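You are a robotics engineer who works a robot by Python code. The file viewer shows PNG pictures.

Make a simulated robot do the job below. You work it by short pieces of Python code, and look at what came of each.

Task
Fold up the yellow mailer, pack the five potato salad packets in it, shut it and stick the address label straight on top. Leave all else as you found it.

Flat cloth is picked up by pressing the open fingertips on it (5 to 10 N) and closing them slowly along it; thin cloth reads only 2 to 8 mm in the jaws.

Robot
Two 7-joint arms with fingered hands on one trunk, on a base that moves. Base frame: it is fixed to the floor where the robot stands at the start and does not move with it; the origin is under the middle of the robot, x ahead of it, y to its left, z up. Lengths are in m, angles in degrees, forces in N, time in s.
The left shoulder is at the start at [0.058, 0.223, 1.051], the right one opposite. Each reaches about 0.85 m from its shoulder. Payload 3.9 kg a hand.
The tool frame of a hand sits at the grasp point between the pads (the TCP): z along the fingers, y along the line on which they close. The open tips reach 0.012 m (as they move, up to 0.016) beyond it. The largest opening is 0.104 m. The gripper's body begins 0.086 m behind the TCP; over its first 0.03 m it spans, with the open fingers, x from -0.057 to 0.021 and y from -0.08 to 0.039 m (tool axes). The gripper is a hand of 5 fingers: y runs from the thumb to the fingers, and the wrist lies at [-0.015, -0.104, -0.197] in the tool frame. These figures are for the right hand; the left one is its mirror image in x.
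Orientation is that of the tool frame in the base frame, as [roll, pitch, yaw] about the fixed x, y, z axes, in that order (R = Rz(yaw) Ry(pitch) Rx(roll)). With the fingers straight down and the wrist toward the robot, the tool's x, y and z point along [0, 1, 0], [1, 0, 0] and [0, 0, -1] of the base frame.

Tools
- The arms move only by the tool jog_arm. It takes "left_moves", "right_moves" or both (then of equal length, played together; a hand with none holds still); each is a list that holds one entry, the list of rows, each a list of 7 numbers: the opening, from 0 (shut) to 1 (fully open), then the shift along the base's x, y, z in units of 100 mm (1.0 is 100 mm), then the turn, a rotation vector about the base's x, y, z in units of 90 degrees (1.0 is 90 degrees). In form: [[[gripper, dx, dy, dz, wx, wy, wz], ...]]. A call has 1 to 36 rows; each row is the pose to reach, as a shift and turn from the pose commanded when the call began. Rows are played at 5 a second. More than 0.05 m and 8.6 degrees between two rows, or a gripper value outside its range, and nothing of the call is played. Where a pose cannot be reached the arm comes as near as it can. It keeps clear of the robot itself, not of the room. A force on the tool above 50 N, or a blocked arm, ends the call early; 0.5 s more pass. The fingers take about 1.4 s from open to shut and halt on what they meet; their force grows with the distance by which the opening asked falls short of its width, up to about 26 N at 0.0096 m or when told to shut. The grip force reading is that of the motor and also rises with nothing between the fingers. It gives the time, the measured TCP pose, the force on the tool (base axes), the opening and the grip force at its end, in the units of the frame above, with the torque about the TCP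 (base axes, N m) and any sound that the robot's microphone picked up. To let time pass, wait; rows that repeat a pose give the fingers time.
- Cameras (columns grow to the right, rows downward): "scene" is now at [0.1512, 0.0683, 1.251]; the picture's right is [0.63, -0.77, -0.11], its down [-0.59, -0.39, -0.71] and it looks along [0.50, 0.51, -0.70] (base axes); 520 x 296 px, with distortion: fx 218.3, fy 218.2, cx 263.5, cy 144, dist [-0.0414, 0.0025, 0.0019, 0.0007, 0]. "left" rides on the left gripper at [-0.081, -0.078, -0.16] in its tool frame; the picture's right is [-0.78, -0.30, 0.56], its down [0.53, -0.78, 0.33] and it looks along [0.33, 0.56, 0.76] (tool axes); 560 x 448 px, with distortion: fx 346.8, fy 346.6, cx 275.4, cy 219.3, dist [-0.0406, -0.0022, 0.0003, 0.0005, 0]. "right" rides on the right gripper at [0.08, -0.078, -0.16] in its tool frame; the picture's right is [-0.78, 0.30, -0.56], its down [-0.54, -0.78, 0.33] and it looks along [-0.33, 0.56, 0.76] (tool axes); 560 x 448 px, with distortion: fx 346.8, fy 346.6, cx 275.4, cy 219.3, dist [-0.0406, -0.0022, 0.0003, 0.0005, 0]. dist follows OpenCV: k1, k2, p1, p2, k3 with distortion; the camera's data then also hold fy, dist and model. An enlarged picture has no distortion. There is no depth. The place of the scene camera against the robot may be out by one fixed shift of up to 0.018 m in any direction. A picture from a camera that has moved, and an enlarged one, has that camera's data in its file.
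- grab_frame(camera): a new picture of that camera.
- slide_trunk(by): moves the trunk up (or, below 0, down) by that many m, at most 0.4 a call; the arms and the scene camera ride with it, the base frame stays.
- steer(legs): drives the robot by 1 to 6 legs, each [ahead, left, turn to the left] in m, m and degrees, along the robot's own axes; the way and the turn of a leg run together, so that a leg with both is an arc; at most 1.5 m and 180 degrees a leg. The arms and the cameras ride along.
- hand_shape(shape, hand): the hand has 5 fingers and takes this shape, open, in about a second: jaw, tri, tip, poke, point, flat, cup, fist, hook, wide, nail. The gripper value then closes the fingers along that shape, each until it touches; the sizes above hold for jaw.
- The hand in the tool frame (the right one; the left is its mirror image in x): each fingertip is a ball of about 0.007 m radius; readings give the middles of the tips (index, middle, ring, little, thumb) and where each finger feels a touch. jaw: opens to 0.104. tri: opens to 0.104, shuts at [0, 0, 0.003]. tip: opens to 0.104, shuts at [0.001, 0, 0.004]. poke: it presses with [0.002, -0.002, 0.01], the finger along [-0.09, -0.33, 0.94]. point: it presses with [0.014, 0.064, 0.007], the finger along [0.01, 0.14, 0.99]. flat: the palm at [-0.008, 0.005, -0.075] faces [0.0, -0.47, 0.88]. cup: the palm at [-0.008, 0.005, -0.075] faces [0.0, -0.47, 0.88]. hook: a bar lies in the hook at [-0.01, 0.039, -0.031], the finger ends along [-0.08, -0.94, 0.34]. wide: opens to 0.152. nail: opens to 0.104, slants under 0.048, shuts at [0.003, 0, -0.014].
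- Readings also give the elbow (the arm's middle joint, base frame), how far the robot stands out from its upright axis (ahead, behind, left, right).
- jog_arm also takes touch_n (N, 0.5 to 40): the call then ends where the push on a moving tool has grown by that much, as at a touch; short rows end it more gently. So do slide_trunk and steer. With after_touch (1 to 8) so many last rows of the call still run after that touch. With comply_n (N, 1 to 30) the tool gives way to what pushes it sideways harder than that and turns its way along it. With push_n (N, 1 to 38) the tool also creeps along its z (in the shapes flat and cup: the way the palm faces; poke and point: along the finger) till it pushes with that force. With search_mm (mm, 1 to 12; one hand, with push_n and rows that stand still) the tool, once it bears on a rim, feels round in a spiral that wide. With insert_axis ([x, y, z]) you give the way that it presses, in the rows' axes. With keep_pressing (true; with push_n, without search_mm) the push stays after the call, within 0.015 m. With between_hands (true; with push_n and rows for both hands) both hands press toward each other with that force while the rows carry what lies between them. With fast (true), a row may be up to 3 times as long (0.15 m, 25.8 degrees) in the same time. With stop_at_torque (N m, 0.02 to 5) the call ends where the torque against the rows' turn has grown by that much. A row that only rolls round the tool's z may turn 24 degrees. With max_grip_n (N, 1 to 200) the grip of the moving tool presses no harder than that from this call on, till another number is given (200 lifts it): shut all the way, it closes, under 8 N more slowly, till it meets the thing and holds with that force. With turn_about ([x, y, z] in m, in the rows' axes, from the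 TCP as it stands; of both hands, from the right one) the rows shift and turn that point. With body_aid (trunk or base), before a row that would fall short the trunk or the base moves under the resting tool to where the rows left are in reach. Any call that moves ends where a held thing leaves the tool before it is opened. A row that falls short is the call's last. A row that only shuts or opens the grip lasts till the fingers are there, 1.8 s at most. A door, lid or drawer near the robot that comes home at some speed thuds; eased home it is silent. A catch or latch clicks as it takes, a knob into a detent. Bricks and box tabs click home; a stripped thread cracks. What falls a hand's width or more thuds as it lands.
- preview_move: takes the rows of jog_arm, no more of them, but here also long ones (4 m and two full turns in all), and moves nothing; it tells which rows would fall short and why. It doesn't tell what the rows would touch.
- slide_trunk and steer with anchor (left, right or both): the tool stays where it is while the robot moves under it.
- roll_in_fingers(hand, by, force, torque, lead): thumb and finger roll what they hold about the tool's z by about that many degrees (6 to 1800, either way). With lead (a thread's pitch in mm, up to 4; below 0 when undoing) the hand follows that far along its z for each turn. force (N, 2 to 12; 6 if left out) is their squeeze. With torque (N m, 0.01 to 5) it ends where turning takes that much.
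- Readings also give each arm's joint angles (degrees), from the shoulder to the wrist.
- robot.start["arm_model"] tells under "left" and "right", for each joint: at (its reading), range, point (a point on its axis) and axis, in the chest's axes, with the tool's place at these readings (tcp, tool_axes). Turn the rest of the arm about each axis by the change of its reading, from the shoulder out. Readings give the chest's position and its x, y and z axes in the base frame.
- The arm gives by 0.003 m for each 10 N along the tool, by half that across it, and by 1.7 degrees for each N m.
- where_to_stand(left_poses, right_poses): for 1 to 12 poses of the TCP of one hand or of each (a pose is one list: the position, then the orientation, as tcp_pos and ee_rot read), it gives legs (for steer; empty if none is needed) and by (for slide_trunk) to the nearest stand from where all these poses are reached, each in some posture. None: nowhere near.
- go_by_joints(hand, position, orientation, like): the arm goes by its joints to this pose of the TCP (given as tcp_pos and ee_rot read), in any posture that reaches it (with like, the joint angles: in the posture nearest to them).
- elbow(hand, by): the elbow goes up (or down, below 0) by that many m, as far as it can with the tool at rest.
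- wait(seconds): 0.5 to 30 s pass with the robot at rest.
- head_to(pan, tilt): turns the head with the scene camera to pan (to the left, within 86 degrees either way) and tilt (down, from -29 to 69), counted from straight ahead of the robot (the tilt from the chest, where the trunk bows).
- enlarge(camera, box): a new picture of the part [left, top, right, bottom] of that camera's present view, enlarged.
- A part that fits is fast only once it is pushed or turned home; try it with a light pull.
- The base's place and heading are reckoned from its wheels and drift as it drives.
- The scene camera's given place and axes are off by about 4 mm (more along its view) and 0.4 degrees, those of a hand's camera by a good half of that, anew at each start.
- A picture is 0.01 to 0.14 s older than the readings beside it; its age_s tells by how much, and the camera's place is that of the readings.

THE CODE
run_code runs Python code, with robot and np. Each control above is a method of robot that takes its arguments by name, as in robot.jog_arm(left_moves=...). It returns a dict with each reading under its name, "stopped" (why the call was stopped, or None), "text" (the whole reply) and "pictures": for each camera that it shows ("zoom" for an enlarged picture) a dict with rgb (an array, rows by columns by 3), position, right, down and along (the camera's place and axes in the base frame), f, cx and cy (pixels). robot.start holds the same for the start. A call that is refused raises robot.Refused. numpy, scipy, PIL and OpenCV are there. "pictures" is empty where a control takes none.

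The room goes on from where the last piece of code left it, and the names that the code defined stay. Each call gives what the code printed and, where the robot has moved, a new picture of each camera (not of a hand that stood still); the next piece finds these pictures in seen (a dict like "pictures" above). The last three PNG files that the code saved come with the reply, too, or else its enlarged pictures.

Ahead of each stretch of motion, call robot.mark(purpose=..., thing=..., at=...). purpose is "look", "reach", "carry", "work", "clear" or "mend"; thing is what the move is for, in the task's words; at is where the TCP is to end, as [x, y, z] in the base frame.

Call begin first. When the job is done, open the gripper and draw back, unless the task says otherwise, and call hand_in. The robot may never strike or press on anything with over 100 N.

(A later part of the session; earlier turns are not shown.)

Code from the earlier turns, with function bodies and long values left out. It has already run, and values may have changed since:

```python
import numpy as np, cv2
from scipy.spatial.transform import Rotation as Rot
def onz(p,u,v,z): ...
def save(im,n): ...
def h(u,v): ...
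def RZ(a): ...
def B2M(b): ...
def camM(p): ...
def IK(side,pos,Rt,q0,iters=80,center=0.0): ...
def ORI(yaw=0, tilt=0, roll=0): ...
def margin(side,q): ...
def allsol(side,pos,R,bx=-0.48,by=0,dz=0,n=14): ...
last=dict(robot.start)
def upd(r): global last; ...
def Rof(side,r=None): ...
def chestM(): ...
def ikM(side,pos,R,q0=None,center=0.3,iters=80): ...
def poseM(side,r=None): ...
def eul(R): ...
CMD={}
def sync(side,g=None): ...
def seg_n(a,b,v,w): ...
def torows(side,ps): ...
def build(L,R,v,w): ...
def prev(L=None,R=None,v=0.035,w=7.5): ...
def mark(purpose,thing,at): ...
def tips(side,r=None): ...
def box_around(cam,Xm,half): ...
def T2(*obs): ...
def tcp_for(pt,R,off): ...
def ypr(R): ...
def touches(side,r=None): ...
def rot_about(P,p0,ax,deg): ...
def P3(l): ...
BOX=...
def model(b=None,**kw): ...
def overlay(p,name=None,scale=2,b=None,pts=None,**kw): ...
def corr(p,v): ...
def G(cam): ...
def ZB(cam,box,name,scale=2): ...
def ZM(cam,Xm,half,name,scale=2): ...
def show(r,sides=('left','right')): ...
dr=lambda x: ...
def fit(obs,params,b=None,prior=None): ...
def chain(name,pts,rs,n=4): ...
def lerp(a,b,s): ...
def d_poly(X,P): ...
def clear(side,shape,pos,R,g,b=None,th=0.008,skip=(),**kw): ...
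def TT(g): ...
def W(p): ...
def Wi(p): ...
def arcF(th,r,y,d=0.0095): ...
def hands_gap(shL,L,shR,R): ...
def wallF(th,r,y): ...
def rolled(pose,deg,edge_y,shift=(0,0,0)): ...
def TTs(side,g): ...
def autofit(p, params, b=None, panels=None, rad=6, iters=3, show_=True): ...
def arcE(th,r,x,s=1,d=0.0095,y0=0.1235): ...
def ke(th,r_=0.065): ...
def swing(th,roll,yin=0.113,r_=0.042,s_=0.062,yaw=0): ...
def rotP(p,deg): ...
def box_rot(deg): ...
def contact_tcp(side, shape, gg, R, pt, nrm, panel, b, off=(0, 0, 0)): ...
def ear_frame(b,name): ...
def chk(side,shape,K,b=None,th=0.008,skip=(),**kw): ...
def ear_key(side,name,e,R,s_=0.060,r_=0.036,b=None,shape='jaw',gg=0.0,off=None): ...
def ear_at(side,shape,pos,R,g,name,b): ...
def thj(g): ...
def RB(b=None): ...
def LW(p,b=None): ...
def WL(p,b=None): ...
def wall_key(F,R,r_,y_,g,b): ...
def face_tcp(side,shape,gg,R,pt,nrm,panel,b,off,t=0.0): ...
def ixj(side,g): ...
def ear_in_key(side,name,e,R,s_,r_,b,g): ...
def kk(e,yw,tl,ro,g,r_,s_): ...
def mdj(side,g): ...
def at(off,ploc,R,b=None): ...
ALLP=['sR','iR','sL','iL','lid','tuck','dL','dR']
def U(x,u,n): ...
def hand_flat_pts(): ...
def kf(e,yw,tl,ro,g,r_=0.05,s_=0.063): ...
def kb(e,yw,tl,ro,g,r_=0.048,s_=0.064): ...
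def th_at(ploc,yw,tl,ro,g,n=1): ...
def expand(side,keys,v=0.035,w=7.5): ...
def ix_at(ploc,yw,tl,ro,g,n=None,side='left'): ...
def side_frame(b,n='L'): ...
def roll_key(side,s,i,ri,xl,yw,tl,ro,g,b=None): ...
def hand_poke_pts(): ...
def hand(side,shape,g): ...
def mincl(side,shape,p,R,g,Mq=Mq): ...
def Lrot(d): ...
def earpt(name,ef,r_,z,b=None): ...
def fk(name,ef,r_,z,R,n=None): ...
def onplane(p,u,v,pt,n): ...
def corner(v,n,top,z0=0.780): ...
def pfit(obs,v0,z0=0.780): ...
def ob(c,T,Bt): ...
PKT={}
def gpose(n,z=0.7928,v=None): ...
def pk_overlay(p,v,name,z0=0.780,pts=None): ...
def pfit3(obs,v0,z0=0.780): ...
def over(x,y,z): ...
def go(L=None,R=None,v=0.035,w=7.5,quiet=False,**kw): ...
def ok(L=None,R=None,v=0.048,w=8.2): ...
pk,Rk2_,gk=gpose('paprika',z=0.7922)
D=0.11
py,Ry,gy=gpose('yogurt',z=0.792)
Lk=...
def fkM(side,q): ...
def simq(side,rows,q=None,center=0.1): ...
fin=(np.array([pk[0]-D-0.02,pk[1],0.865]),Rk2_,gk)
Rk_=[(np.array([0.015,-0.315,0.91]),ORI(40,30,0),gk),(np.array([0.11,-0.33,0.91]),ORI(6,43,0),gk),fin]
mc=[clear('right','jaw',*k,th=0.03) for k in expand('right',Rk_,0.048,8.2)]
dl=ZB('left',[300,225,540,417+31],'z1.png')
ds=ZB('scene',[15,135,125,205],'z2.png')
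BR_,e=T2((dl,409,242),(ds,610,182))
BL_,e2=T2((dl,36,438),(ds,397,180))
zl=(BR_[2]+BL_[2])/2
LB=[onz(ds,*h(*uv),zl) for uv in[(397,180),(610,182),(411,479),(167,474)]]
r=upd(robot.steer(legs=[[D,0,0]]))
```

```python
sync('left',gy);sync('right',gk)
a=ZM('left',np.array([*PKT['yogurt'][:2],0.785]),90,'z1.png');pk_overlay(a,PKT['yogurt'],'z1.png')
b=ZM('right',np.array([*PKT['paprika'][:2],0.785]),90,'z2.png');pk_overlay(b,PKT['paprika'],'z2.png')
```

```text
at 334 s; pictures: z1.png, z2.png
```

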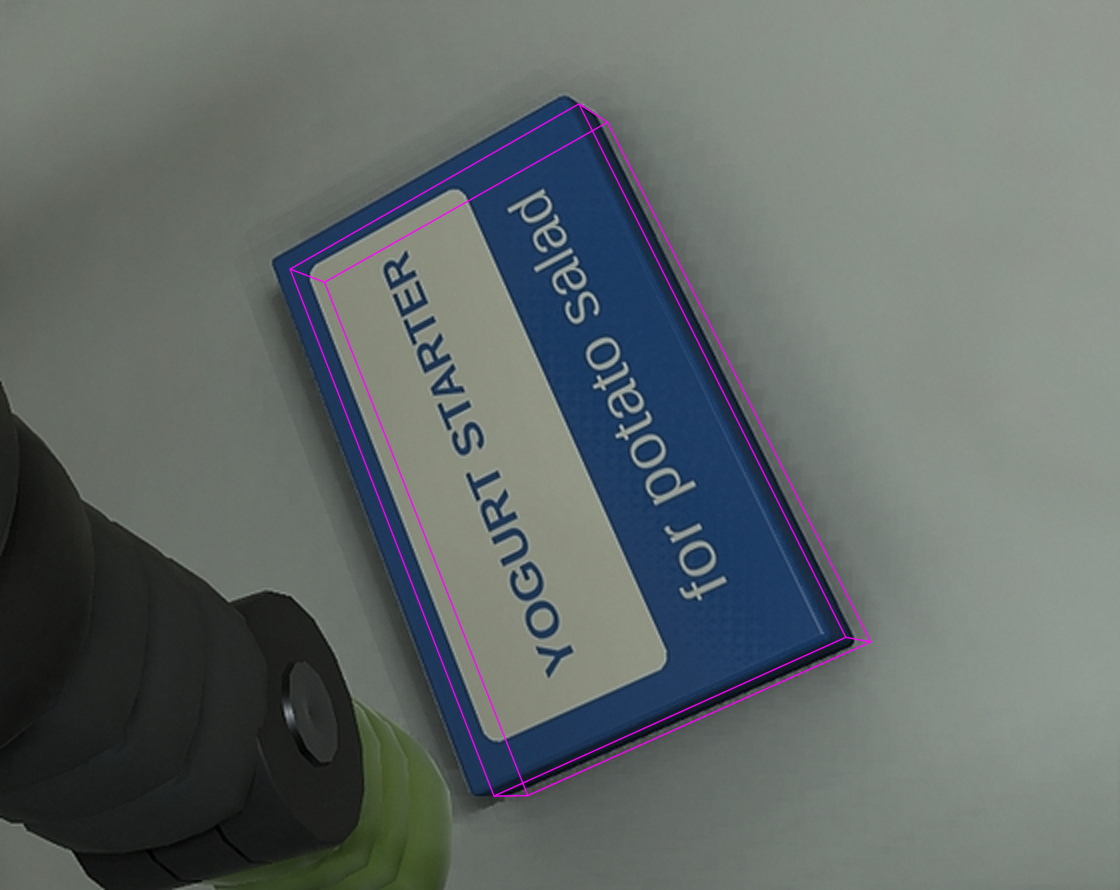

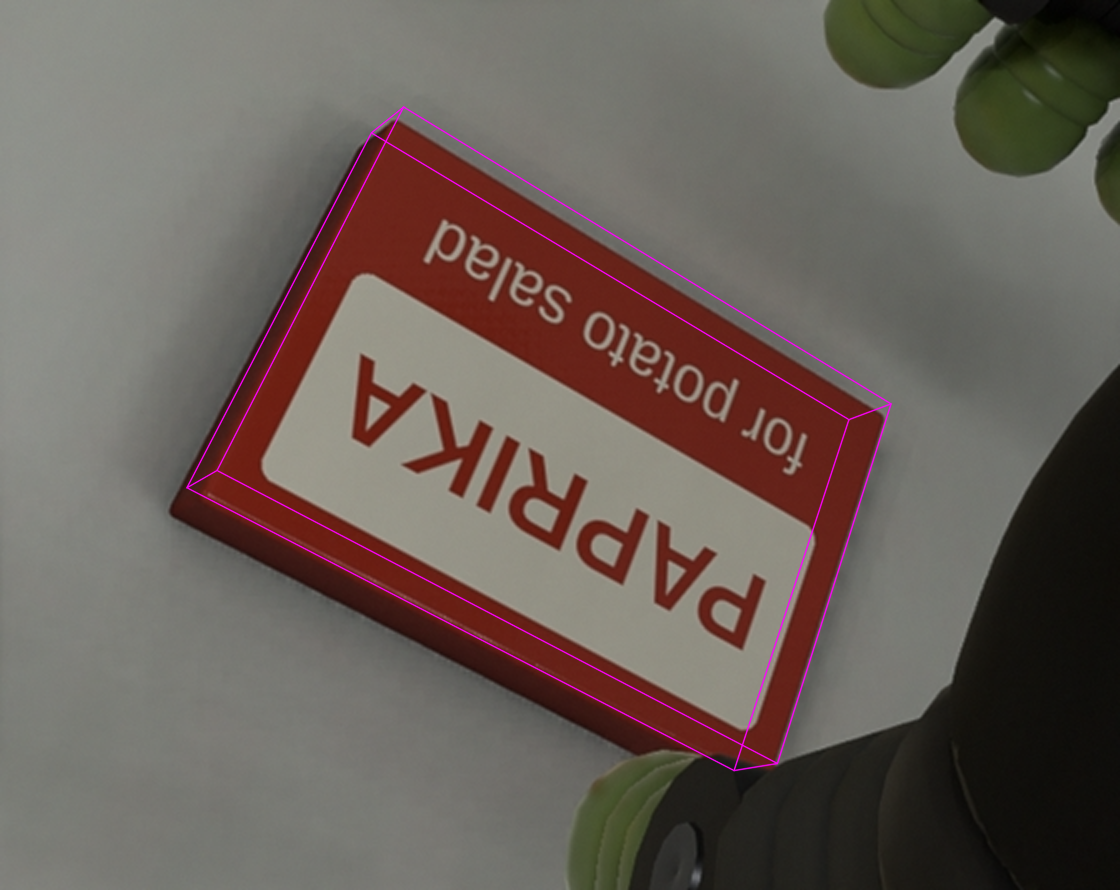

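```python
PKT['yogurt']=pfit3(ob(a,dict(BL=(272,262),BR=(566,96),FR=(824,633),FL=(474,795)),dict(FR=(856,642))),PKT['yogurt'])
PKT['paprika']=pfit3(ob(b,dict(BL=(396,120),BR=(886,416),FL=(206,493)),dict(FL=(169,512),BL=(364,147))),PKT['paprika'])
py,Ry,gy=gpose('yogurt',z=0.7918);pk,Rk2_,gk=gpose('paprika',z=0.792)
Lk=[(py+[0,0,0.04],Ry,gy,2),(py+[0,0,0.008],Ry,gy,1),(py,Ry,gy,2),(py,Ry,gy,1),(py,Ry,0.0,4)]
Rk_=[(pk+[-0.002,0,0.025],Rk2_,gk,2),(pk+[0,0,0.007],Rk2_,gk,1),(pk,Rk2_,gk,2),(pk,Rk2_,gk,1),(pk,Rk2_,0.0,4)]
if ok(Lk,Rk_):
    mark('reach','paprika and yogurt starter packets',pk)
    r=go(L=Lk,R=Rk_,v=0.048,w=8.2,max_grip_n=9)
```

```text
[ 0.0902  0.5871 -0.4778] shift [ 0.0013  0.0018 -0.3361] rms 1.91
[ 0.305  -0.323   2.8577] shift [-0.0025 -0.      0.2069] rms 1.52
  off left [-0.0047  0.0016  0.001 ] 0.3
  off right [-0.0037 -0.0005  0.0025] 0.2
t 337.0 stopped None
left M [0.0855 0.5857 0.7928] [-0.3, 1.4, -0.2] F [ 0.7  0.2 -0.6] open 0.077 grip 9.0 q [16, 54, 4, 70, 64, -58, -22]
   index [0.1304 0.5794 0.7904] thumb [0.0418 0.5857 0.7883]
right M [ 0.3012 -0.3205  0.7945] [2.5, 1.4, -0.2] F [ 0.  -0.1 -0.1] open 0.0469 grip 8.7 q [78, 34, -97, 46, 79, -34, 18]
   index [ 0.3317 -0.313   0.7916] thumb [ 0.27   -0.3207  0.791 ]
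   touch left [[0.1256, 0.5797, 0.79], [0.1254, 0.5958, 0.7892], [0.1245, 0.6126, 0.7919], None, [0.0477, 0.5855, 0.7876]]
   touch right [[0.3275, -0.3134, 0.7909], [0.3275, -0.3292, 0.7928], [0.3277, -0.3462, 0.7928], None, [0.2752, -0.3209, 0.7907]]
  > left_mean force: [0.02, -0.01, -0.06]
  > right_mean force: [0.01, 0.01, 0.11]
at 337 s; pictures: scene, right, left
```

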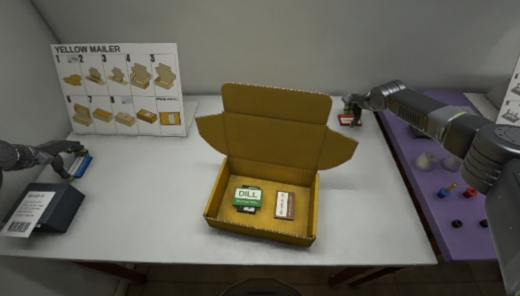

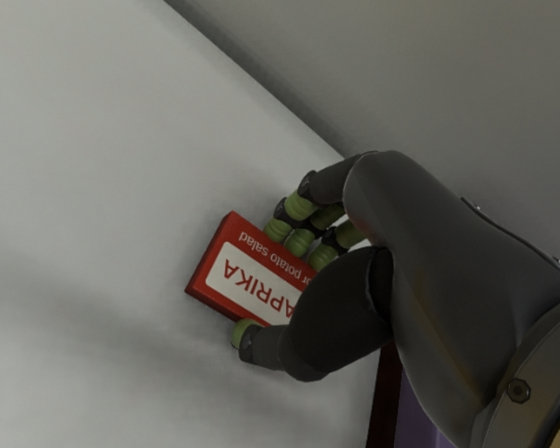

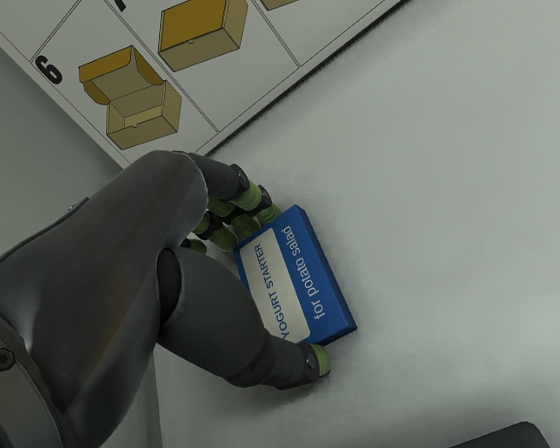

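```python
sync('left',0.0);sync('right',0.0)
pl0=CMD['left'][0].copy();pr0=CMD['right'][0].copy()
Lk=[(pl0+[0,0,0.015],None,0.0,1),(np.array([0.10,0.53,0.87]),None,0.0,2),(np.array([0.12,0.42,0.905]),ORI(-4,1.5,0),0.0,3)]
Rk_=[(pr0+[-0.001,0,0.012],None,0.0,1),(np.array([0.26,-0.335,0.84]),None,0.0,2),(np.array([0.17,-0.345,0.885]),ORI(-2,1.5,0),0.0,3)]
for l in expand('left',Lk,0.048,8.2):print(clear('left','jaw',l[0],l[1],0.73,th=0.02),end=' ')
for x in(0,-0.05,-0.1,-0.15,-0.19):print(clear('right','jaw',Rk_[-1][0]+[x,0,0],Rk_[-1][1],0.5,th=0.04),clear('left','jaw',Lk[-1][0]+[x,0,0],Lk[-1][1],0.73,th=0.04))
if ok(Lk,Rk_):
    mark('carry','yogurt starter and paprika packets',Rk_[-1][0])
    r=go(L=Lk,R=Rk_,v=0.048,w=8.2)
```

```text
{'table': ('thtip', 17)} {} {} {} {} {} {} {}
{} {}
{} {}
{} {}
{} {}
  off left [ 0.0024 -0.0016  0.0014] 0.2
  off right [ 0.0035 -0.0034 -0.0006] 0.5
t 338.7 stopped None
left M [0.1224 0.4184 0.9064] [-3.9, 1.4, -0.1] F [-0.1  0.6 -0.1] open 0.076 grip 9.4 q [28, 52, -8, 98, 52, -76, 7]
   index [0.1668 0.4093 0.904 ] thumb [0.0788 0.4213 0.9008]
right M [ 0.1735 -0.3484  0.8844] [-1.8, 1.8, 0.3] F [ 0.4 -0.2  0.1] open 0.0469 grip 9.0 q [89, 63, -100, 95, 58, -48, 49]
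   index [ 0.2045 -0.3432  0.8818] thumb [ 0.1425 -0.3469  0.8809]
   touch left [[0.1629, 0.4095, 0.9034], [0.1631, 0.4271, 0.9033], [0.1639, 0.4425, 0.9049], None, [0.0847, 0.4208, 0.9014]]
   touch right [[0.1993, -0.3434, 0.8811], [0.1982, -0.3597, 0.8821], [0.1974, -0.3763, 0.8823], None, [0.1483, -0.3482, 0.8805]]
at 339 s; pictures: scene, right, left
```

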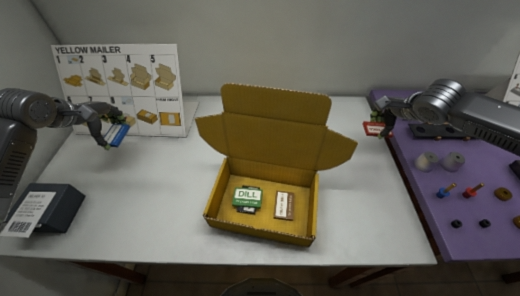

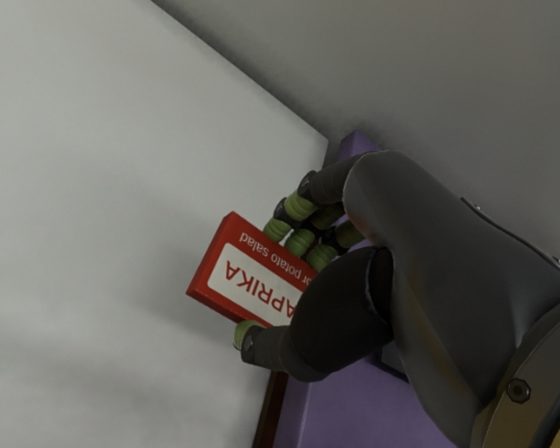

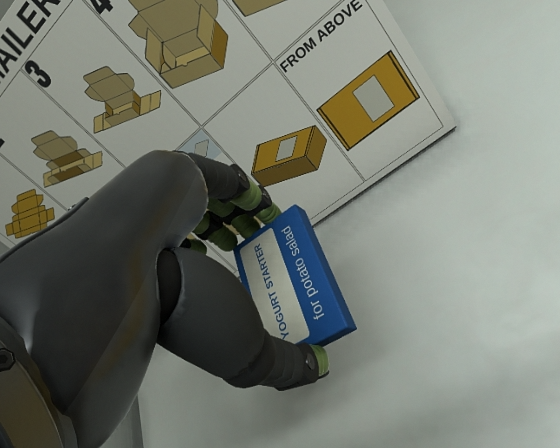

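```python
def lidframe(b):
    Q=model(b)['lid'];o_=(Q[0]+Q[3])/2;c=(Q[1]+Q[2])/2-o_;c/=np.linalg.norm(c);ey=Q[0]-Q[3];ey/=np.linalg.norm(ey);a=np.cross(c,ey)
    return o_,a,ey,c
o_,a_v,ey_,c_=lidframe(BOX);print(WL(o_),a_v,c_)
def Rflap(side,gam,psi,b):
    sg=1 if side=='left' else -1
    Rb=RZ(np.radians(b['yaw']));g_=np.radians(gam)
    z=np.array([np.cos(g_),-sg*np.sin(g_),0]);y=np.array([np.sin(g_),sg*np.cos(g_),0]);x=np.cross(y,z)
    return Rb@Rot.from_euler('y',psi,degrees=True).as_matrix()@np.stack([x,y,z],1)
def parts(side,g,pre):
    N,P,r=hand(side,'jaw',g);k=np.array([n.startswith(pre) for n in N]);return [n for n,q in zip(N,k) if q],P[k],r[k]
FING=('ix','m','r','l')
def flap_key(side,th,lid,gam,psi,g,mode,val,l_=0.108,b=None):
    # mode 'edge': the flap's outer edge lies val behind the middle fingertip; 'tip': middle tip at depth val on the face
    sg=1 if side=='left' else -1;n='dL' if sg>0 else 'dR';b=dict(b or BOX);b.update({'dL':th,'dR':th,'lid':lid})
    o_,a,ey,c=lidframe(b);bo=ey*sg;t=np.radians(th);dd=a*np.sin(t)+bo*np.cos(t);nn=-a*np.cos(t)+bo*np.sin(t);hinge=o_+bo*0.1165
    R=Rflap(side,gam,psi,b);tip=mdj(side,g);Q=model(b)[n]+nn*0.003
    if mode=='edge': base=hinge+dd*0.073+c*l_-R@(tip-[0,0,val]);dr=R[:,1]-c*(R[:,1]@c);dr/=np.linalg.norm(dr)
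    else: base=hinge+dd*val+c*l_-R@tip;dr=nn
    N,P,r=parts(side,g,FING)
    for d in np.arange(0.05,-0.02,-0.0005):
        ds_=d_poly(P@R.T+base+dr*d,Q)-r
        if ds_.min()<=0:break
    p=base+dr*d;rel=lambda X:np.round([(X-hinge)@a,(X-hinge)@bo,(X-hinge)@c],3)
    return (p,R,g),N[ds_.argmin()],b,dict(thumb=rel(p+R@thj(g)),mid=rel(p+R@tip),wrist=rel(p+R@np.array([sg*0.015,-.104,-.197])))
FK1=[(0,0,31,22,0.75,'edge',0.036),(10,0,24,22,0.75,'edge',0.036),(21,0,17,22,0.75,'edge',0.036),(35,0,18,22,0.8,'edge',0.036),(50,0,22,22,0.86,'edge',0.035),(65,0,27,22,0.9,'edge',0.034),(82,0,35,22,0.9,'tip',0.040),(99,0,43,22,0.9,'tip',0.040),(99,15,44,20,0.9,'tip',0.040),(99,30,46,18,0.9,'tip',0.040),(99,42,48,16,0.9,'tip',0.040),(99,54,50,14,0.9,'tip',0.040)]
for ky in FK1:
    kL,_,_,_=flap_key('left',*ky);k,who,bb,info=flap_key('right',*ky)
    print(ky[:3],WL(k[0]).round(3),who,info,clear('right','jaw',*k,b=bb,th=0.012,skip=('dR',)),hands_gap('jaw',kL,'jaw',k))
```

```text
[ 8.60376361e-02 -3.57365522e-19  8.06043996e-02] [-0.98473165  0.15949173  0.06975647] [ 0.06885914 -0.01115275  0.99756405]
(0, 0, 31) [ 0.108 -0.146  0.196] ltip {'thumb': array([ 0.007, -0.011,  0.124]), 'mid': array([-0.036,  0.066,  0.098]), 'wrist': array([0.202, 0.042, 0.172])} {'lid': ('thtip', -2)} ('thtip', 'thtip', 195)
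(10, 0, 24) [ 0.1   -0.145  0.195] ltip {'thumb': array([ 0.01 , -0.015,  0.12 ]), 'mid': array([-0.023,  0.068,  0.098]), 'wrist': array([0.21 , 0.014, 0.17 ])} {'lid': ('thtip', 1)} ('wristbase', 'wristbase', 164)
(21, 0, 17) [ 0.091 -0.143  0.194] ltip {'thumb': array([ 0.014, -0.019,  0.117]), 'mid': array([-0.01 ,  0.068,  0.097]), 'wrist': array([ 0.216, -0.016,  0.166])} {'lid': ('thtip', 5)} ('wristbase', 'wristbase', 105)
(35, 0, 18) [ 0.074 -0.133  0.195] m1 {'thumb': array([ 0.032, -0.031,  0.118]), 'mid': array([0.006, 0.061, 0.097]), 'wrist': array([ 0.233, -0.022,  0.167])} {} ('wristbase', 'wristbase', 93)
(50, 0, 22) [ 0.056 -0.118  0.198] m1 {'thumb': array([ 0.054, -0.047,  0.121]), 'mid': array([0.02 , 0.048, 0.098]), 'wrist': array([ 0.253, -0.021,  0.17 ])} {} ('wristbase', 'wristbase', 95)
(65, 0, 27) [ 0.041 -0.101  0.202] m1 {'thumb': array([ 0.074, -0.064,  0.125]), 'mid': array([0.03 , 0.03 , 0.099]), 'wrist': array([ 0.27 , -0.019,  0.172])} {} ('thtip', 'thtip', 89)
(82, 0, 35) [ 0.028 -0.089  0.214] mtip {'thumb': array([ 0.095, -0.073,  0.138]), 'mid': array([0.038, 0.014, 0.108]), 'wrist': array([0.282, 0.   , 0.183])} {} ('thtip', 'thtip', 72)
(99, 0, 43) [ 0.021 -0.082  0.216] ixtip {'thumb': array([ 0.108, -0.076,  0.141]), 'mid': array([0.041, 0.002, 0.108]), 'wrist': array([0.284, 0.024, 0.183])} {} ('thtip', 'thtip', 66)
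(99, 15, 44) [-0.008 -0.083  0.202] ixtip {'thumb': array([ 0.1  , -0.074,  0.156]), 'mid': array([0.041, 0.002, 0.108]), 'wrist': array([0.26 , 0.029, 0.235])} {} ('thtip', 'thtip', 70)
(99, 30, 46) [-0.034 -0.085  0.182] ixtip {'thumb': array([ 0.089, -0.071,  0.17 ]), 'mid': array([0.041, 0.003, 0.108]), 'wrist': array([0.226, 0.038, 0.281])} {} ('thtip', 'thtip', 76)
(99, 42, 48) [-0.05  -0.087  0.162] ixtip {'thumb': array([ 0.079, -0.067,  0.18 ]), 'mid': array([0.041, 0.003, 0.108]), 'wrist': array([0.192, 0.047, 0.309])} {} ('thtip', 'thtip', 83)
(99, 54, 50) [-0.062 -0.088  0.139] ixtip {'thumb': array([ 0.067, -0.065,  0.187]), 'mid': array([0.041, 0.003, 0.108]), 'wrist': array([0.154, 0.056, 0.331])} {'eFR': ('ltip', 10), 'sR': ('ltip', 7), 'tR': ('ltip', 6), 'iR': ('rtip', 10)} ('thtip', 'thtip', 88)
at 339 s; pictures: none, as the robot has not moved
```

```python
FK1=[(0,-2,29,14,0.75,'edge',0.036),(10,-2,22,14,0.75,'edge',0.036),(21,-2,15,14,0.75,'edge',0.036),(35,-2,18,14,0.8,'edge',0.036),(50,-2,22,15,0.86,'edge',0.035),(65,-2,27,16,0.9,'edge',0.034),(82,-2,35,17,0.9,'tip',0.040),(99,-1,43,18,0.9,'tip',0.040),(99,15,44,18,0.9,'tip',0.040),(99,30,46,18,0.9,'tip',0.040),(99,42,48,17,0.9,'tip',0.040),(99,54,50,16,0.9,'tip',0.040)]
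uF=np.array([0,0.883,0.47]);nF=np.array([0,-0.47,0.883])
def Rflat(chi,eps,b=None):
    # fingers along +x, palm down; turned by chi about the vertical, then raised by eps about the box's y
    b=b or BOX;Tm=np.stack([np.array([1.,0,0]),uF,nF],1);Wm=np.stack([np.array([0,1.,0]),np.array([1.,0,0]),np.array([0,0,-1.])],1)
    return RZ(np.radians(b['yaw']))@Rot.from_euler('y',-eps,degrees=True).as_matrix()@RZ(np.radians(chi))@Wm@Tm.T
MT=np.array([-0.0112,0.1059,-0.0189])
def tuck_key(t,lid,chi,eps,mode,val,y_=0.055,b=None):
    b=dict(b or BOX);b.update(dL=90,dR=90,lid=lid,tuck=t);o_,a,ey,c=lidframe(b);tt=np.radians(t)
    dd=c*np.cos(tt)+a*np.sin(tt);nn=-a*np.cos(tt)+c*np.sin(tt);cr=o_+c*0.161+ey*y_;R=Rflat(chi,eps,b);Q=model(b)['tuck']+nn*0.003
    if mode=='edge': base=cr+dd*0.078-R@(MT-uF*val);dr=-R@nF
    else: base=cr+dd*val-R@MT;dr=nn
    N,P,r=hand('right','flat',1);k=np.array([n.startswith(FING) for n in N]);P=P[k];r=r[k];N=[n for n,q in zip(N,k) if q]
    for d in np.arange(0.05,-0.03,-0.0005):
        ds_=d_poly(P@R.T+base+dr*d,Q)-r
        if ds_.min()<=0:break
    return (base+dr*d,R,1.0),N[ds_.argmin()],b
TK=[(0,54,32,35,'edge',0.028),(25,54,32,35,'edge',0.028),(50,54,32,35,'edge',0.028),(75,54,32,35,'tip',0.052),(100,56,32,35,'tip',0.050),(112,60,32,35,'tip',0.048),(108,70,32,30,'tip',0.046)]
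TKs=[]
for ky in TK:
    k,who,bb=tuck_key(*ky);TKs.append(k);print(ky[:2],WL(k[0]+k[1]@MT).round(3),who,'wrist',(k[0]+k[1]@[-.015,-.104,-.197]).round(3),clear('right','flat',*k,b=bb,th=0.012,skip=('tuck',)),'tuck tip',WL(model(bb)['tuck'][3]).round(3))
bb={**BOX,'dL':90,'dR':90,'lid':54}
RA_=Rflap('left',78,35,BOX);pA=LW((0.086+0.003+0.0085,0.080,0.060))-RA_@thj(0)
print('backstop',clear('left','jaw',pA,RA_,0.0,b=bb,th=0.012))
lab=[(np.array([-0.139,0.577,0.850]),ORI(0,88,0),0.3),(np.array([-0.20,0.577,0.90]),ORI(0,88,0),0.0),(LW((-0.045,-0.02,0.125)),ORI(-9,65,0),0.0)]
for Dl in(0.15,0.19,0.23):
    sh=np.array([Dl,0,0]);print('back',Dl)
    for nm,s,ks,q0 in[('flapR','right',[flap_key('right',*FK1[i])[0] for i in(0,2,5,7,11)],[30,30,-20,90,-60,-20,0]),('flapL','left',[flap_key('left',*FK1[i])[0] for i in(0,2,5,7,11)],[30,30,-20,90,-60,-20,0]),('tuck','right',[TKs[0],TKs[3],TKs[6]],[10,20,-30,100,0,0,0]),('stop','left',[(pA,RA_,0)],[30,30,-20,90,-60,-20,0]),('label','left',lab,[0,40,-20,100,0,0,0])]:
        q=q0;o=[]
        for p,R,g in ks:
            q,e,pts=ikM(s,p+sh,R,q,center=0.3);o.append((np.round(q).astype(int).tolist(),round(e,3)))
        print('  ',nm,o)
```

```text
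(0, 54) [-0.081  0.07   0.253] ixtip wrist [-0.337 -0.039  0.954] {} tuck tip [-0.097  0.092  0.233]
(25, 54) [-0.097  0.07   0.223] ixtip wrist [-0.352 -0.036  0.925] {} tuck tip [-0.112  0.092  0.203]
(50, 54) [-0.099  0.07   0.19 ] ixtip wrist [-0.354 -0.036  0.891] {} tuck tip [-0.112  0.092  0.169]
(75, 54) [-0.086  0.055  0.162] ltip wrist [-0.343 -0.053  0.863] {} tuck tip [-0.099  0.092  0.138]
(100, 56) [-0.072  0.055  0.139] rtip wrist [-0.33  -0.055  0.84 ] {} tuck tip [-0.075  0.092  0.11 ]
(112, 60) [-0.067  0.055  0.124] rtip wrist [-0.324 -0.056  0.826] {} tuck tip [-0.061  0.092  0.094]
(108, 70) [-0.075  0.055  0.1  ] rtip wrist [-0.339 -0.054  0.821] {'front': ('ixtip', 3)} tuck tip [-0.066  0.092  0.068]
backstop {'bottom': ('l1', 6), 'back': ('th1', -9), 'lid': ('th1', -3), 'eBL': ('th2', -8), 'dL': ('th1', -8), 'sL': ('th2', -11), 'tL': ('th2', -10), 'iL': ('th1', -10), 'table': ('l2', 3)}
back 0.15
   flapR [([19, -3, -13, 110, -35, -59, 117], np.float64(0.0)), ([22, -4, -22, 107, -55, -73, 130], np.float64(0.0)), ([16, -3, -27, 118, -45, -74, 124], np.float64(0.0)), ([14, 1, -23, 127, -24, -71, 114], np.float64(0.0)), ([-10, 4, -22, 132, -24, -47, 115], np.float64(0.0))]
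   flapL [([27, -2, -11, 100, -11, -48, 100], np.float64(0.0)), ([26, -2, -21, 101, -36, -58, 121], np.float64(0.0)), ([21, 2, -23, 115, -21, -62, 113], np.float64(0.0)), ([21, 9, -20, 120, 4, -62, 104], np.float64(0.0)), ([0, 17, -15, 125, 15, -42, 96], np.float64(0.0))]
   tuck [([-12, -6, -36, 124, -39, -21, 4], np.float64(0.0)), ([-20, -10, -25, 112, -45, 1, 8], np.float64(0.0)), ([-20, -12, -22, 104, -36, 5, 2], np.float64(0.0))]
   stop [([83, 25, -128, 58, -137, -26, -15], np.float64(0.0))]
   label [([-7, 40, 9, 53, 20, 72, 31], np.float64(0.0)), ([-25, 38, 25, 73, 20, 66, 34], np.float64(0.0)), ([-14, -22, -21, 109, 5, 4, -31], np.float64(0.0))]
back 0.19
   flapR [([25, -4, -11, 101, -35, -56, 118], np.float64(0.0)), ([27, -4, -21, 98, -54, -70, 133], np.float64(0.0)), ([22, -3, -25, 111, -43, -71, 125], np.float64(0.0)), ([20, 1, -22, 119, -21, -68, 115], np.float64(0.0)), ([-3, 4, -20, 126, -21, -48, 114], np.float64(0.0))]
   flapL [([32, -3, -9, 90, -11, -44, 99], np.float64(0.0)), ([32, -3, -19, 92, -36, -55, 123], np.float64(0.0)), ([26, 2, -22, 106, -20, -59, 114], np.float64(0.0)), ([27, 9, -20, 111, 6, -58, 104], np.float64(0.0)), ([7, 16, -16, 118, 17, -42, 95], np.float64(0.0))]
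   tuck [([-4, -6, -34, 119, -36, -23, 7], np.float64(0.0)), ([-12, -9, -25, 108, -47, -2, 15], np.float64(0.0)), ([-13, -11, -21, 99, -42, 3, 11], np.float64(0.0))]
   stop [([80, 16, -132, 39, -142, -35, -3], np.float64(0.0))]
   label [([3, 40, 5, 46, 19, 72, 31], np.float64(0.0)), ([-18, 41, 19, 69, 22, 64, 31], np.float64(0.0)), ([-6, -22, -18, 103, 22, 3, -46], np.float64(0.002))]
back 0.23
   flapR [([31, -5, -9, 92, -36, -52, 119], np.float64(0.0)), ([33, -5, -19, 88, -53, -67, 135], np.float64(0.0)), ([28, -3, -23, 102, -41, -68, 127], np.float64(0.0)), ([25, 1, -20, 111, -20, -65, 116], np.float64(0.0)), ([4, 3, -19, 120, -18, -48, 113], np.float64(0.0))]
   flapL [([39, -5, -7, 79, -11, -39, 98], np.float64(0.0)), ([38, -5, -17, 81, -37, -50, 124], np.float64(0.0)), ([32, 1, -21, 97, -18, -55, 114], np.float64(0.0)), ([32, 9, -20, 102, 8, -55, 103], np.float64(0.0)), ([14, 16, -17, 111, 19, -41, 95], np.float64(0.0))]
   tuck [([4, -5, -33, 113, -34, -24, 8], np.float64(0.0)), ([-5, -8, -24, 102, -47, -4, 18], np.float64(0.0)), ([-5, -11, -20, 94, -45, 2, 16], np.float64(0.0))]
   stop [([77, 8, -134, 20, -146, -43, 7], np.float64(0.014))]
   label [([13, 40, -1, 37, 17, 74, 32], np.float64(0.0)), ([-10, 43, 13, 65, 23, 63, 30], np.float64(0.0)), ([1, -22, -15, 96, 24, 3, -47], np.float64(0.005))]
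at 339 s; pictures: none, as the robot has not moved
```

```python
mark('carry','yogurt starter and paprika packets',poseM('right')[0]-[0.17,0,0])
xy0=np.array(last['robot x, y, heading']);c0={s:[CMD[s][0].copy(),CMD[s][1].copy(),CMD[s][2]] for s in CMD}
r=upd(robot.steer(legs=[[-0.17,0,0]]));show(r);xy1=np.array(r['robot x, y, heading']);print(xy1)
# carry the commanded poses along with the base
dth=np.radians(xy1[2]-xy0[2]);b0=B2M([xy0[0],xy0[1],0]);b1=B2M([xy1[0],xy1[1],0])
for s in CMD:
    pn=b1+RZ(dth)@(c0[s][0]-b0);print(s,(poseM(s)[0]-pn).round(4));CMD[s]=[pn,RZ(dth)@c0[s][1],c0[s][2]]
zs=ZB('scene',[180,30,370,210],'z3.png')
o=autofit(zs,['x','y','yaw','B'],BOX,ALLP,rad=10,iters=4);overlay(zs,'z3.png',**o)
```

```text
t 340.9 stopped None
left M [-0.0419  0.4178  0.907 ] [-4.0, 1.6, -0.0] F [-0.2  0.1 -0.2] open 0.076 grip 8.9 q [28, 52, -7, 98, 52, -76, 7]
   index [0.0026 0.4086 0.9048] thumb [-0.0854  0.4208  0.9013]
right M [ 0.0081 -0.3507  0.8852] [-1.9, 1.6, 0.1] F [ 0.6 -0.9 -0.3] open 0.0451 grip 9.0 q [89, 63, -100, 95, 59, -48, 49]
   index [ 0.0378 -0.3458  0.8824] thumb [-0.0235 -0.3501  0.8812]
   touch left [[-0.0031, 0.408, 0.9035], [-0.0007, 0.4259, 0.9043], [-0.0006, 0.4423, 0.9066], None, [-0.0797, 0.4205, 0.902]]
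   touch right [[0.0341, -0.3451, 0.8826], [0.0333, -0.3634, 0.882], [0.0319, -0.3775, 0.8805], None, [-0.018, -0.35, 0.8818]]
[ 1.282e-01 -1.550e-02  2.530e+01]
left [-0.0022  0.0046  0.002 ]
right [0.0017 0.0014 0.0002]
{'x': -0.0204, 'y': -0.0153, 'yaw': -9.3986, 'B': 89.9707} 111 0.49
at 341 s; pictures: scene, right, left, z3.png
```

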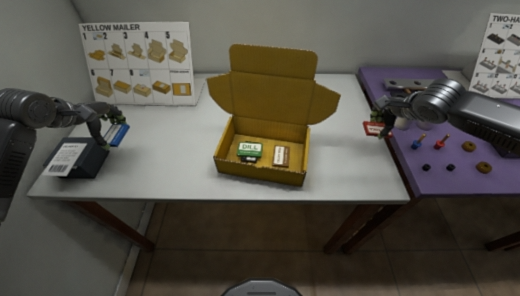

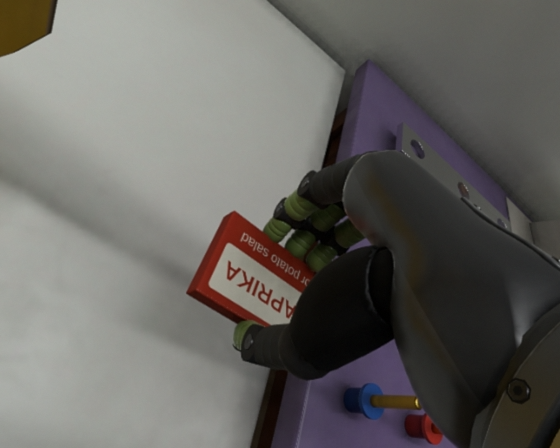

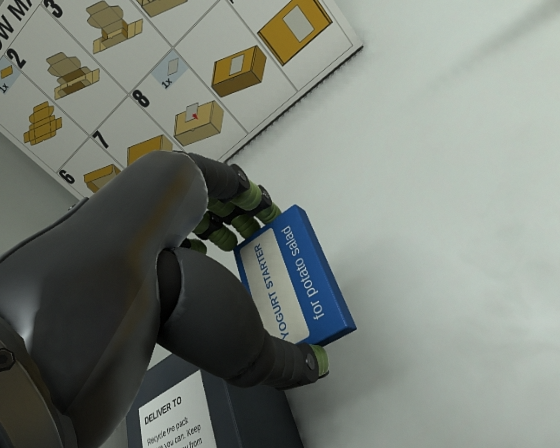

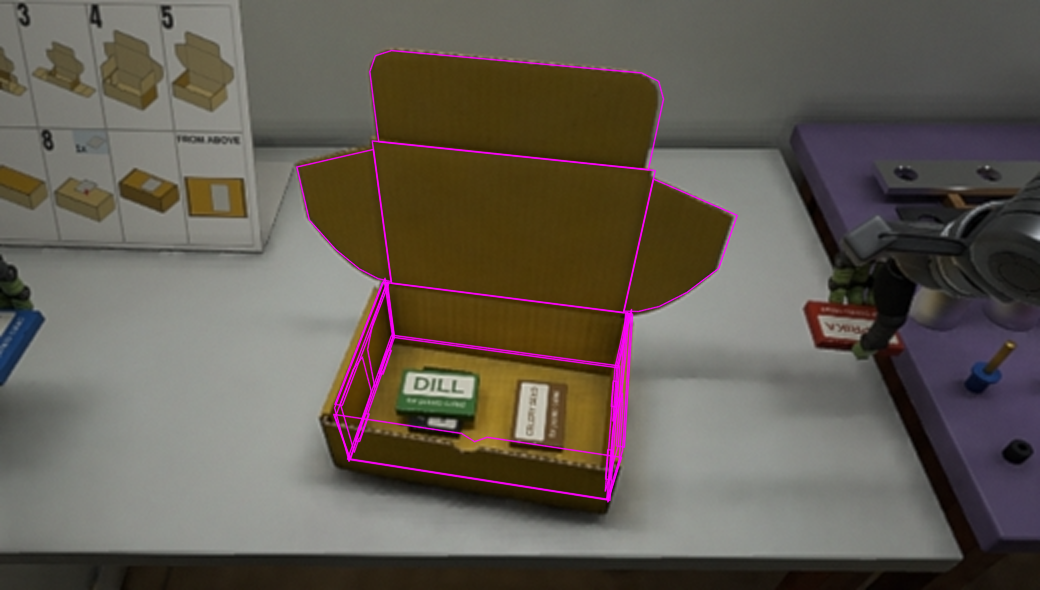

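```python
zb=ZB('scene',[205,105,320,195],'z3.png')
```

```text
at 341 s; pictures: z3.png
```

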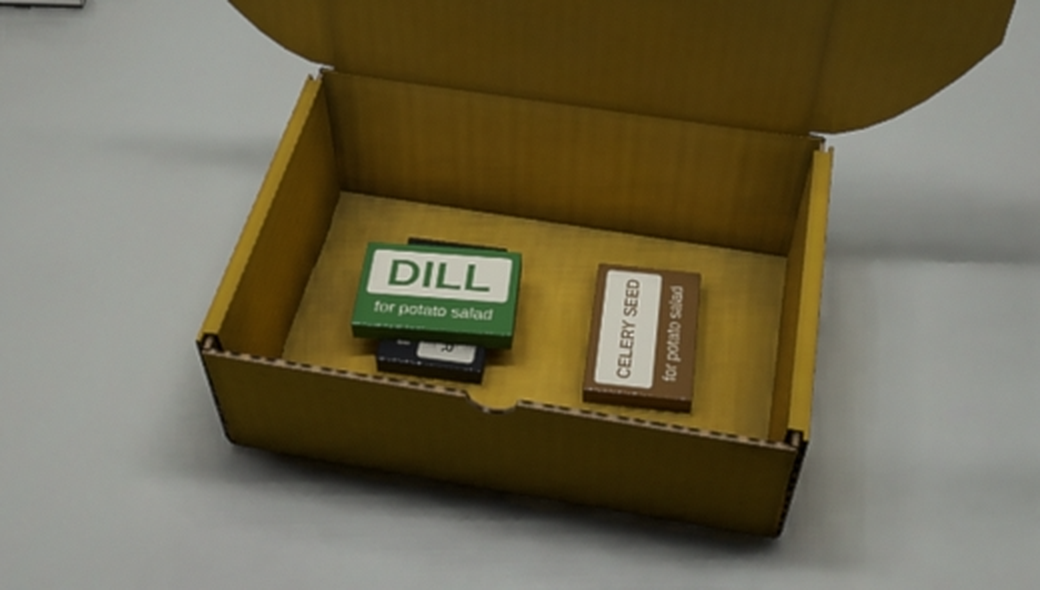

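```python
o=fit([(zb,(341,191),'bottom',0),(zb,(786,256),'bottom',1),(zb,(236,440),'bottom',3),(zb,(776,532),'bottom',2),(zb,(205,347),'front',1),(zb,(797,447),'front',5),(zb,(322,69),'back',1),(zb,(822,139),'back',2)],['x','y','yaw','B','F'])
BOX.update(o)
vd=pfit3(ob(zb,dict(BL=(367,242),BR=(523,253),FR=(513,335),FL=(351,324)),{}),np.array([-0.015,0.04,-6,.051,.0765,.011]),z0=0.794)
vc=pfit3(ob(zb,dict(BL=(599,264),BR=(701,272),FR=(693,399),FL=(583,390)),{}),np.array([-0.03,-0.06,-6,.0765,.051,.011]),z0=0.783)
print(WL([*vd[:2],0.783]),WL([*vc[:2],0.783]))
Rpl=ORI(BOX['yaw'],1.5,0)
ld=WL([*vd[:2],0.783]);lc=WL([*vc[:2],0.783])
zY=0.7928+0.003+0.022+0.0005;xl,yl=min(ld[0],0.004),min(ld[1]-0.002,0.05)
Lk=[(over(-0.012,0.22,0.908),ORI(-7,1.5,0),0.0,5),(over(-0.003,0.13,0.908),Rpl,0.0,2),(over(xl,yl+0.012,0.899),Rpl,0.0,2),(over(xl,yl,0.868),Rpl,0.0,1),(over(xl,yl,zY+0.009),Rpl,0.0,2),(over(xl,yl,zY),Rpl,0.0,2)]
Rk_=[(np.array([-0.075,-0.31,0.908]),ORI(-7,1.5,0),0.0,8)]
P_,a_=build(Lk,Rk_,0.048,8.2)
for l,r_ in zip(P_['left'],P_['right']):
    print(l[0].round(3),clear('left','jaw',l[0],l[1],0.75,th=0.015),clear('right','jaw',r_[0],r_[1],0.5,th=0.02),hands_gap('jaw',(*l[:2],.73),'jaw',(*r_[:2],.5))[2])
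if ok(Lk,Rk_):
    mark('carry','yogurt starter packet',over(xl,yl,zY))
    r=go(L=Lk,R=Rk_,v=0.048,w=8.2)
```

```text
{'x': -0.0322, 'y': -0.0098, 'yaw': -10.189, 'B': 84.9619, 'F': 86.0715} res [-4.3 -2.5  6.4 -0.6  0.2  0.8 -1.7  0.7  0.9  1.2 -1.  -0.8 -0.2  0.3
 -0.2 -0.3]
[-0.0151  0.0361 -4.073 ] shift [-1.000e-04 -3.900e-03  1.927e+00] rms 0.61
[-0.0307 -0.0643 -6.1858] shift [-0.0007 -0.0043 -0.1858] rms 0.46
[0.00866603 0.0482333  0.        ] [ 0.01111491 -0.05341105  0.        ]
[-0.033  0.372  0.906] {} {} 510
[-0.026  0.331  0.906] {} {} 463
[-0.019  0.291  0.907] {} {} 416
[-0.012  0.25   0.907] {} {} 370
[-0.005  0.209  0.908] {} {} 324
[-0.009  0.164  0.908] {} {} 276
[-0.012  0.119  0.908] {} {} 228
[-0.015  0.083  0.904] {} {} 188
[-0.018  0.047  0.899] {} {} 152
[-0.02   0.035  0.868] {} {} 144
[-0.02   0.035  0.848] {} {} 149
[-0.02   0.035  0.827] {} {} 156
[-0.02   0.035  0.823] {} {} 158
[-0.02   0.035  0.818] {} {} 160
  off left [-0.004   0.0025  0.0011] 0.5
  off right [ 0.0025  0.0021 -0.0005] 0.4
t 344.8 stopped None
left M [-0.0241  0.0375  0.8194] [-9.8, 1.7, 0.1] F [-0.3 -0.4  0.7] open 0.0745 grip 8.7 q [40, 13, -44, 95, 13, -82, 36]
   index [0.0186 0.0247 0.817 ] thumb [-0.0675  0.0434  0.8149]
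right M [-0.0725 -0.3079  0.9075] [-6.7, 1.6, 0.3] F [ 0.4 -0.5 -1. ] open 0.0451 grip 9.0 q [89, 69, -97, 118, 48, -62, 68]
   index [-0.0407 -0.3053  0.9046] thumb [-0.1032 -0.3049  0.9034]
   touch left [[0.0133, 0.0258, 0.8162], [0.0174, 0.0415, 0.817], [0.0189, 0.0566, 0.8194], None, [-0.0623, 0.0425, 0.8157]]
   touch right [[-0.0464, -0.3046, 0.9044], [-0.0472, -0.3222, 0.905], [-0.0511, -0.3377, 0.903], None, [-0.0987, -0.3049, 0.9037]]
at 345 s; pictures: scene, right, left
```

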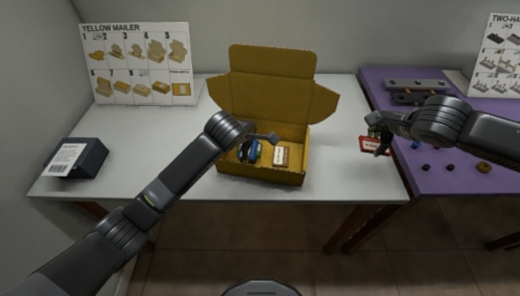

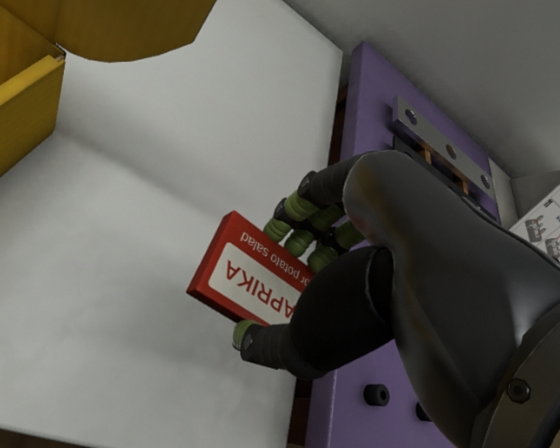

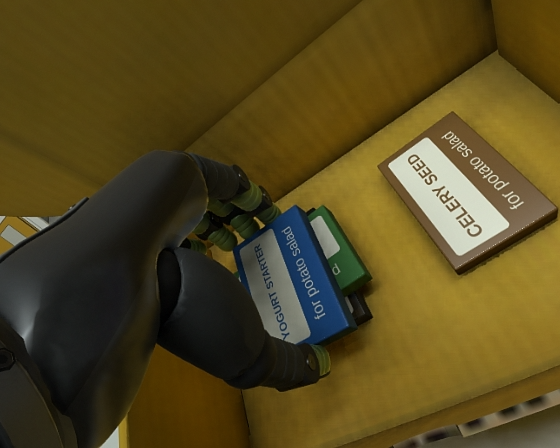

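```python
CMD['left'][0]=CMD['left'][0]+[-0.003,0.003,0.001];CMD['right'][0]=CMD['right'][0]+[0.002,0.0015,0]
def slerp(R0_,R1_,s): return Rot.from_rotvec(Rot.from_matrix(R1_@R0_.T).as_rotvec()*s).as_matrix()@R0_
def preflap(side,back=0.065,out=0.015):
    (p,R,g),_,_,_=flap_key(side,*FK1[0]);sg=1 if side=='left' else -1;o_,a,ey,c=lidframe(BOX)
    return (p+a*back+ey*sg*out,R,0.9)
pfL=preflap('left');print(pfL[0])
p0=CMD['left'][0]*[1,1,0];R0_=CMD['left'][1]
Lk=[(p0+[0,0,0.818],None,0.0,1),(p0+[0,0,0.818],None,0.88,2),(p0+[0,0,0.832],None,0.88,1),(p0+[0,0,0.903],None,0.88,2),(np.array([-0.04,0.17,0.945]),slerp(R0_,pfL[1],0.3),0.9,5),(np.array([-0.02,0.20,0.97]),slerp(R0_,pfL[1],0.7),0.9,7),pfL+(5,)]
Rpr=ORI(BOX['yaw'],1.5,0);zP=0.7945+0.003+0.011+0.0005;xr,yr=0.008,-0.047
Rk_=[(CMD['right'][0],None,0.0,7),(over(-0.003,-0.15,0.908),Rpr,0.0,4),(over(xr,yr-0.012,0.899),Rpr,0.0,3),(over(xr,yr,0.868),Rpr,0.0,1),(over(xr,yr,zP+0.009),Rpr,0.0,2),(over(xr,yr,zP),Rpr,0.0,2),(over(xr,yr,zP),Rpr,0.0,1),(over(xr,yr,zP),Rpr,0.6,2)]
P_,a_=build(Lk,Rk_,0.048,8.2)
for l,r_ in zip(P_['left'],P_['right']):
    print(l[0].round(3),clear('left','jaw',l[0],l[1],max(l[2],0.75),th=0.02),r_[0].round(3),clear('right','jaw',r_[0],r_[1],0.5,th=0.015),hands_gap('jaw',(*l[:2],.9),'jaw',(*r_[:2],.5)))
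print(ok(Lk,Rk_))
```

```text
[0.04508145 0.13808336 0.98499698]
[-0.023  0.038  0.818] {'tL': ('l1', 18), 'iL': ('l1', 19)} [-0.073 -0.308  0.908] {} ('camtip', 'camtip', 160)
[-0.023  0.038  0.818] {'tL': ('l1', 18), 'iL': ('l1', 19)} [-0.073 -0.308  0.908] {} ('camtip', 'camtip', 160)
[-0.023  0.038  0.818] {'tL': ('l1', 18), 'iL': ('l1', 19)} [-0.073 -0.308  0.908] {} ('camtip', 'camtip', 160)
[-0.023  0.038  0.832] {'tL': ('l0', 18), 'iL': ('l1', 20)} [-0.073 -0.308  0.908] {} ('camtip', 'camtip', 155)
[-0.023  0.038  0.867] {} [-0.073 -0.308  0.908] {} ('camtip', 'camtip', 145)
[-0.023  0.038  0.903] {} [-0.073 -0.308  0.908] {} ('camtip', 'camtip', 140)
[-0.026  0.064  0.911] {} [-0.073 -0.308  0.908] {} ('camtip', 'camtip', 174)
[-0.03   0.091  0.92 ] {} [-0.07  -0.271  0.908] {} ('camtip', 'camtip', 169)
[-0.033  0.117  0.928] {} [-0.067 -0.233  0.908] {} ('camtip', 'camtip', 165)
[-0.037  0.144  0.937] {} [-0.065 -0.195  0.908] {} ('camtip', 'camtip', 162)
[-0.04   0.17   0.945] {} [-0.062 -0.157  0.908] {} ('camtip', 'camtip', 160)
[-0.037  0.174  0.949] {} [-0.053 -0.128  0.905] {} ('camtip', 'camtip', 145)
[-0.034  0.179  0.952] {} [-0.044 -0.098  0.902] {} ('camtip', 'camtip', 131)
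[-0.031  0.183  0.956] {} [-0.035 -0.069  0.899] {} ('camtip', 'camtip', 118)
[-0.029  0.187  0.959] {} [-0.033 -0.057  0.868] {} ('thtip', 'camtip', 118)
[-0.026  0.191  0.963] {} [-0.033 -0.057  0.843] {} ('thtip', 'camtip', 106)
[-0.023  0.196  0.966] {} [-0.033 -0.057  0.818] {} ('thtip', 'camtip', 101)
[-0.02  0.2   0.97] {} [-0.033 -0.057  0.813] {} ('thtip', 'camtip', 102)
[-0.007  0.188  0.973] {} [-0.033 -0.057  0.809] {'bottom': ('thtip', 14)} ('thtip', 'camtip', 93)
[0.006 0.175 0.976] {} [-0.033 -0.057  0.809] {'bottom': ('thtip', 14)} ('thtip', 'camtip', 88)
[0.019 0.163 0.979] {} [-0.033 -0.057  0.809] {'bottom': ('thtip', 14)} ('thtip', 'camtip', 87)
[0.032 0.15  0.982] {} [-0.033 -0.057  0.809] {'bottom': ('thtip', 14)} ('thtip', 'camtip', 89)
[0.045 0.138 0.985] {'dL': ('ixtip', 16)} [-0.033 -0.057  0.809] {'bottom': ('thtip', 14)} ('wrist0', 'camtip', 85)
True
at 345 s; pictures: scene
```

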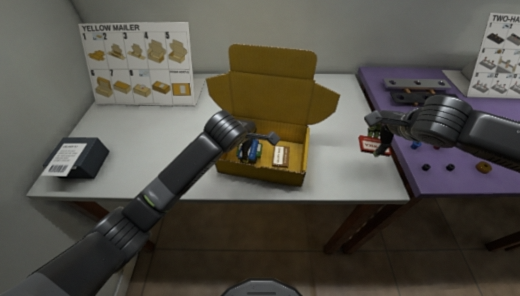

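```python
mark('carry','paprika packet',over(xr,yr,zP))
r=go(L=Lk,R=Rk_,v=0.048,w=8.2)
zs=ZB('scene',[180,30,370,210],'z3.png');pl=G('left');overlay(pl,'z1.png');pr=G('right');overlay(pr,'z2.png')
```

```text
off left [0.0022 0.0024 0.0013] 0.7
t 351.4 stopped None
left M [0.0472 0.1405 0.9863] [81.9, -31.1, -75.6] F [-0.   0.2 -0.6] open 0.0927 grip 0.0 q [21, 6, -12, 112, -6, -54, 102]
   index [0.0848 0.1802 0.9843] thumb [0.0162 0.0968 0.9929]
right M [-0.0335 -0.0578  0.8083] [-9.7, 1.7, 0.1] F [0.9 0.5 0.5] open 0.0629 grip 0.1 q [80, 23, -102, 96, 36, -76, 97]
   index [ 0.0047 -0.0584  0.8054] thumb [-0.072  -0.0515  0.8042]
at 351 s; pictures: scene, right, left, z3.png, z1.png, z2.png
```

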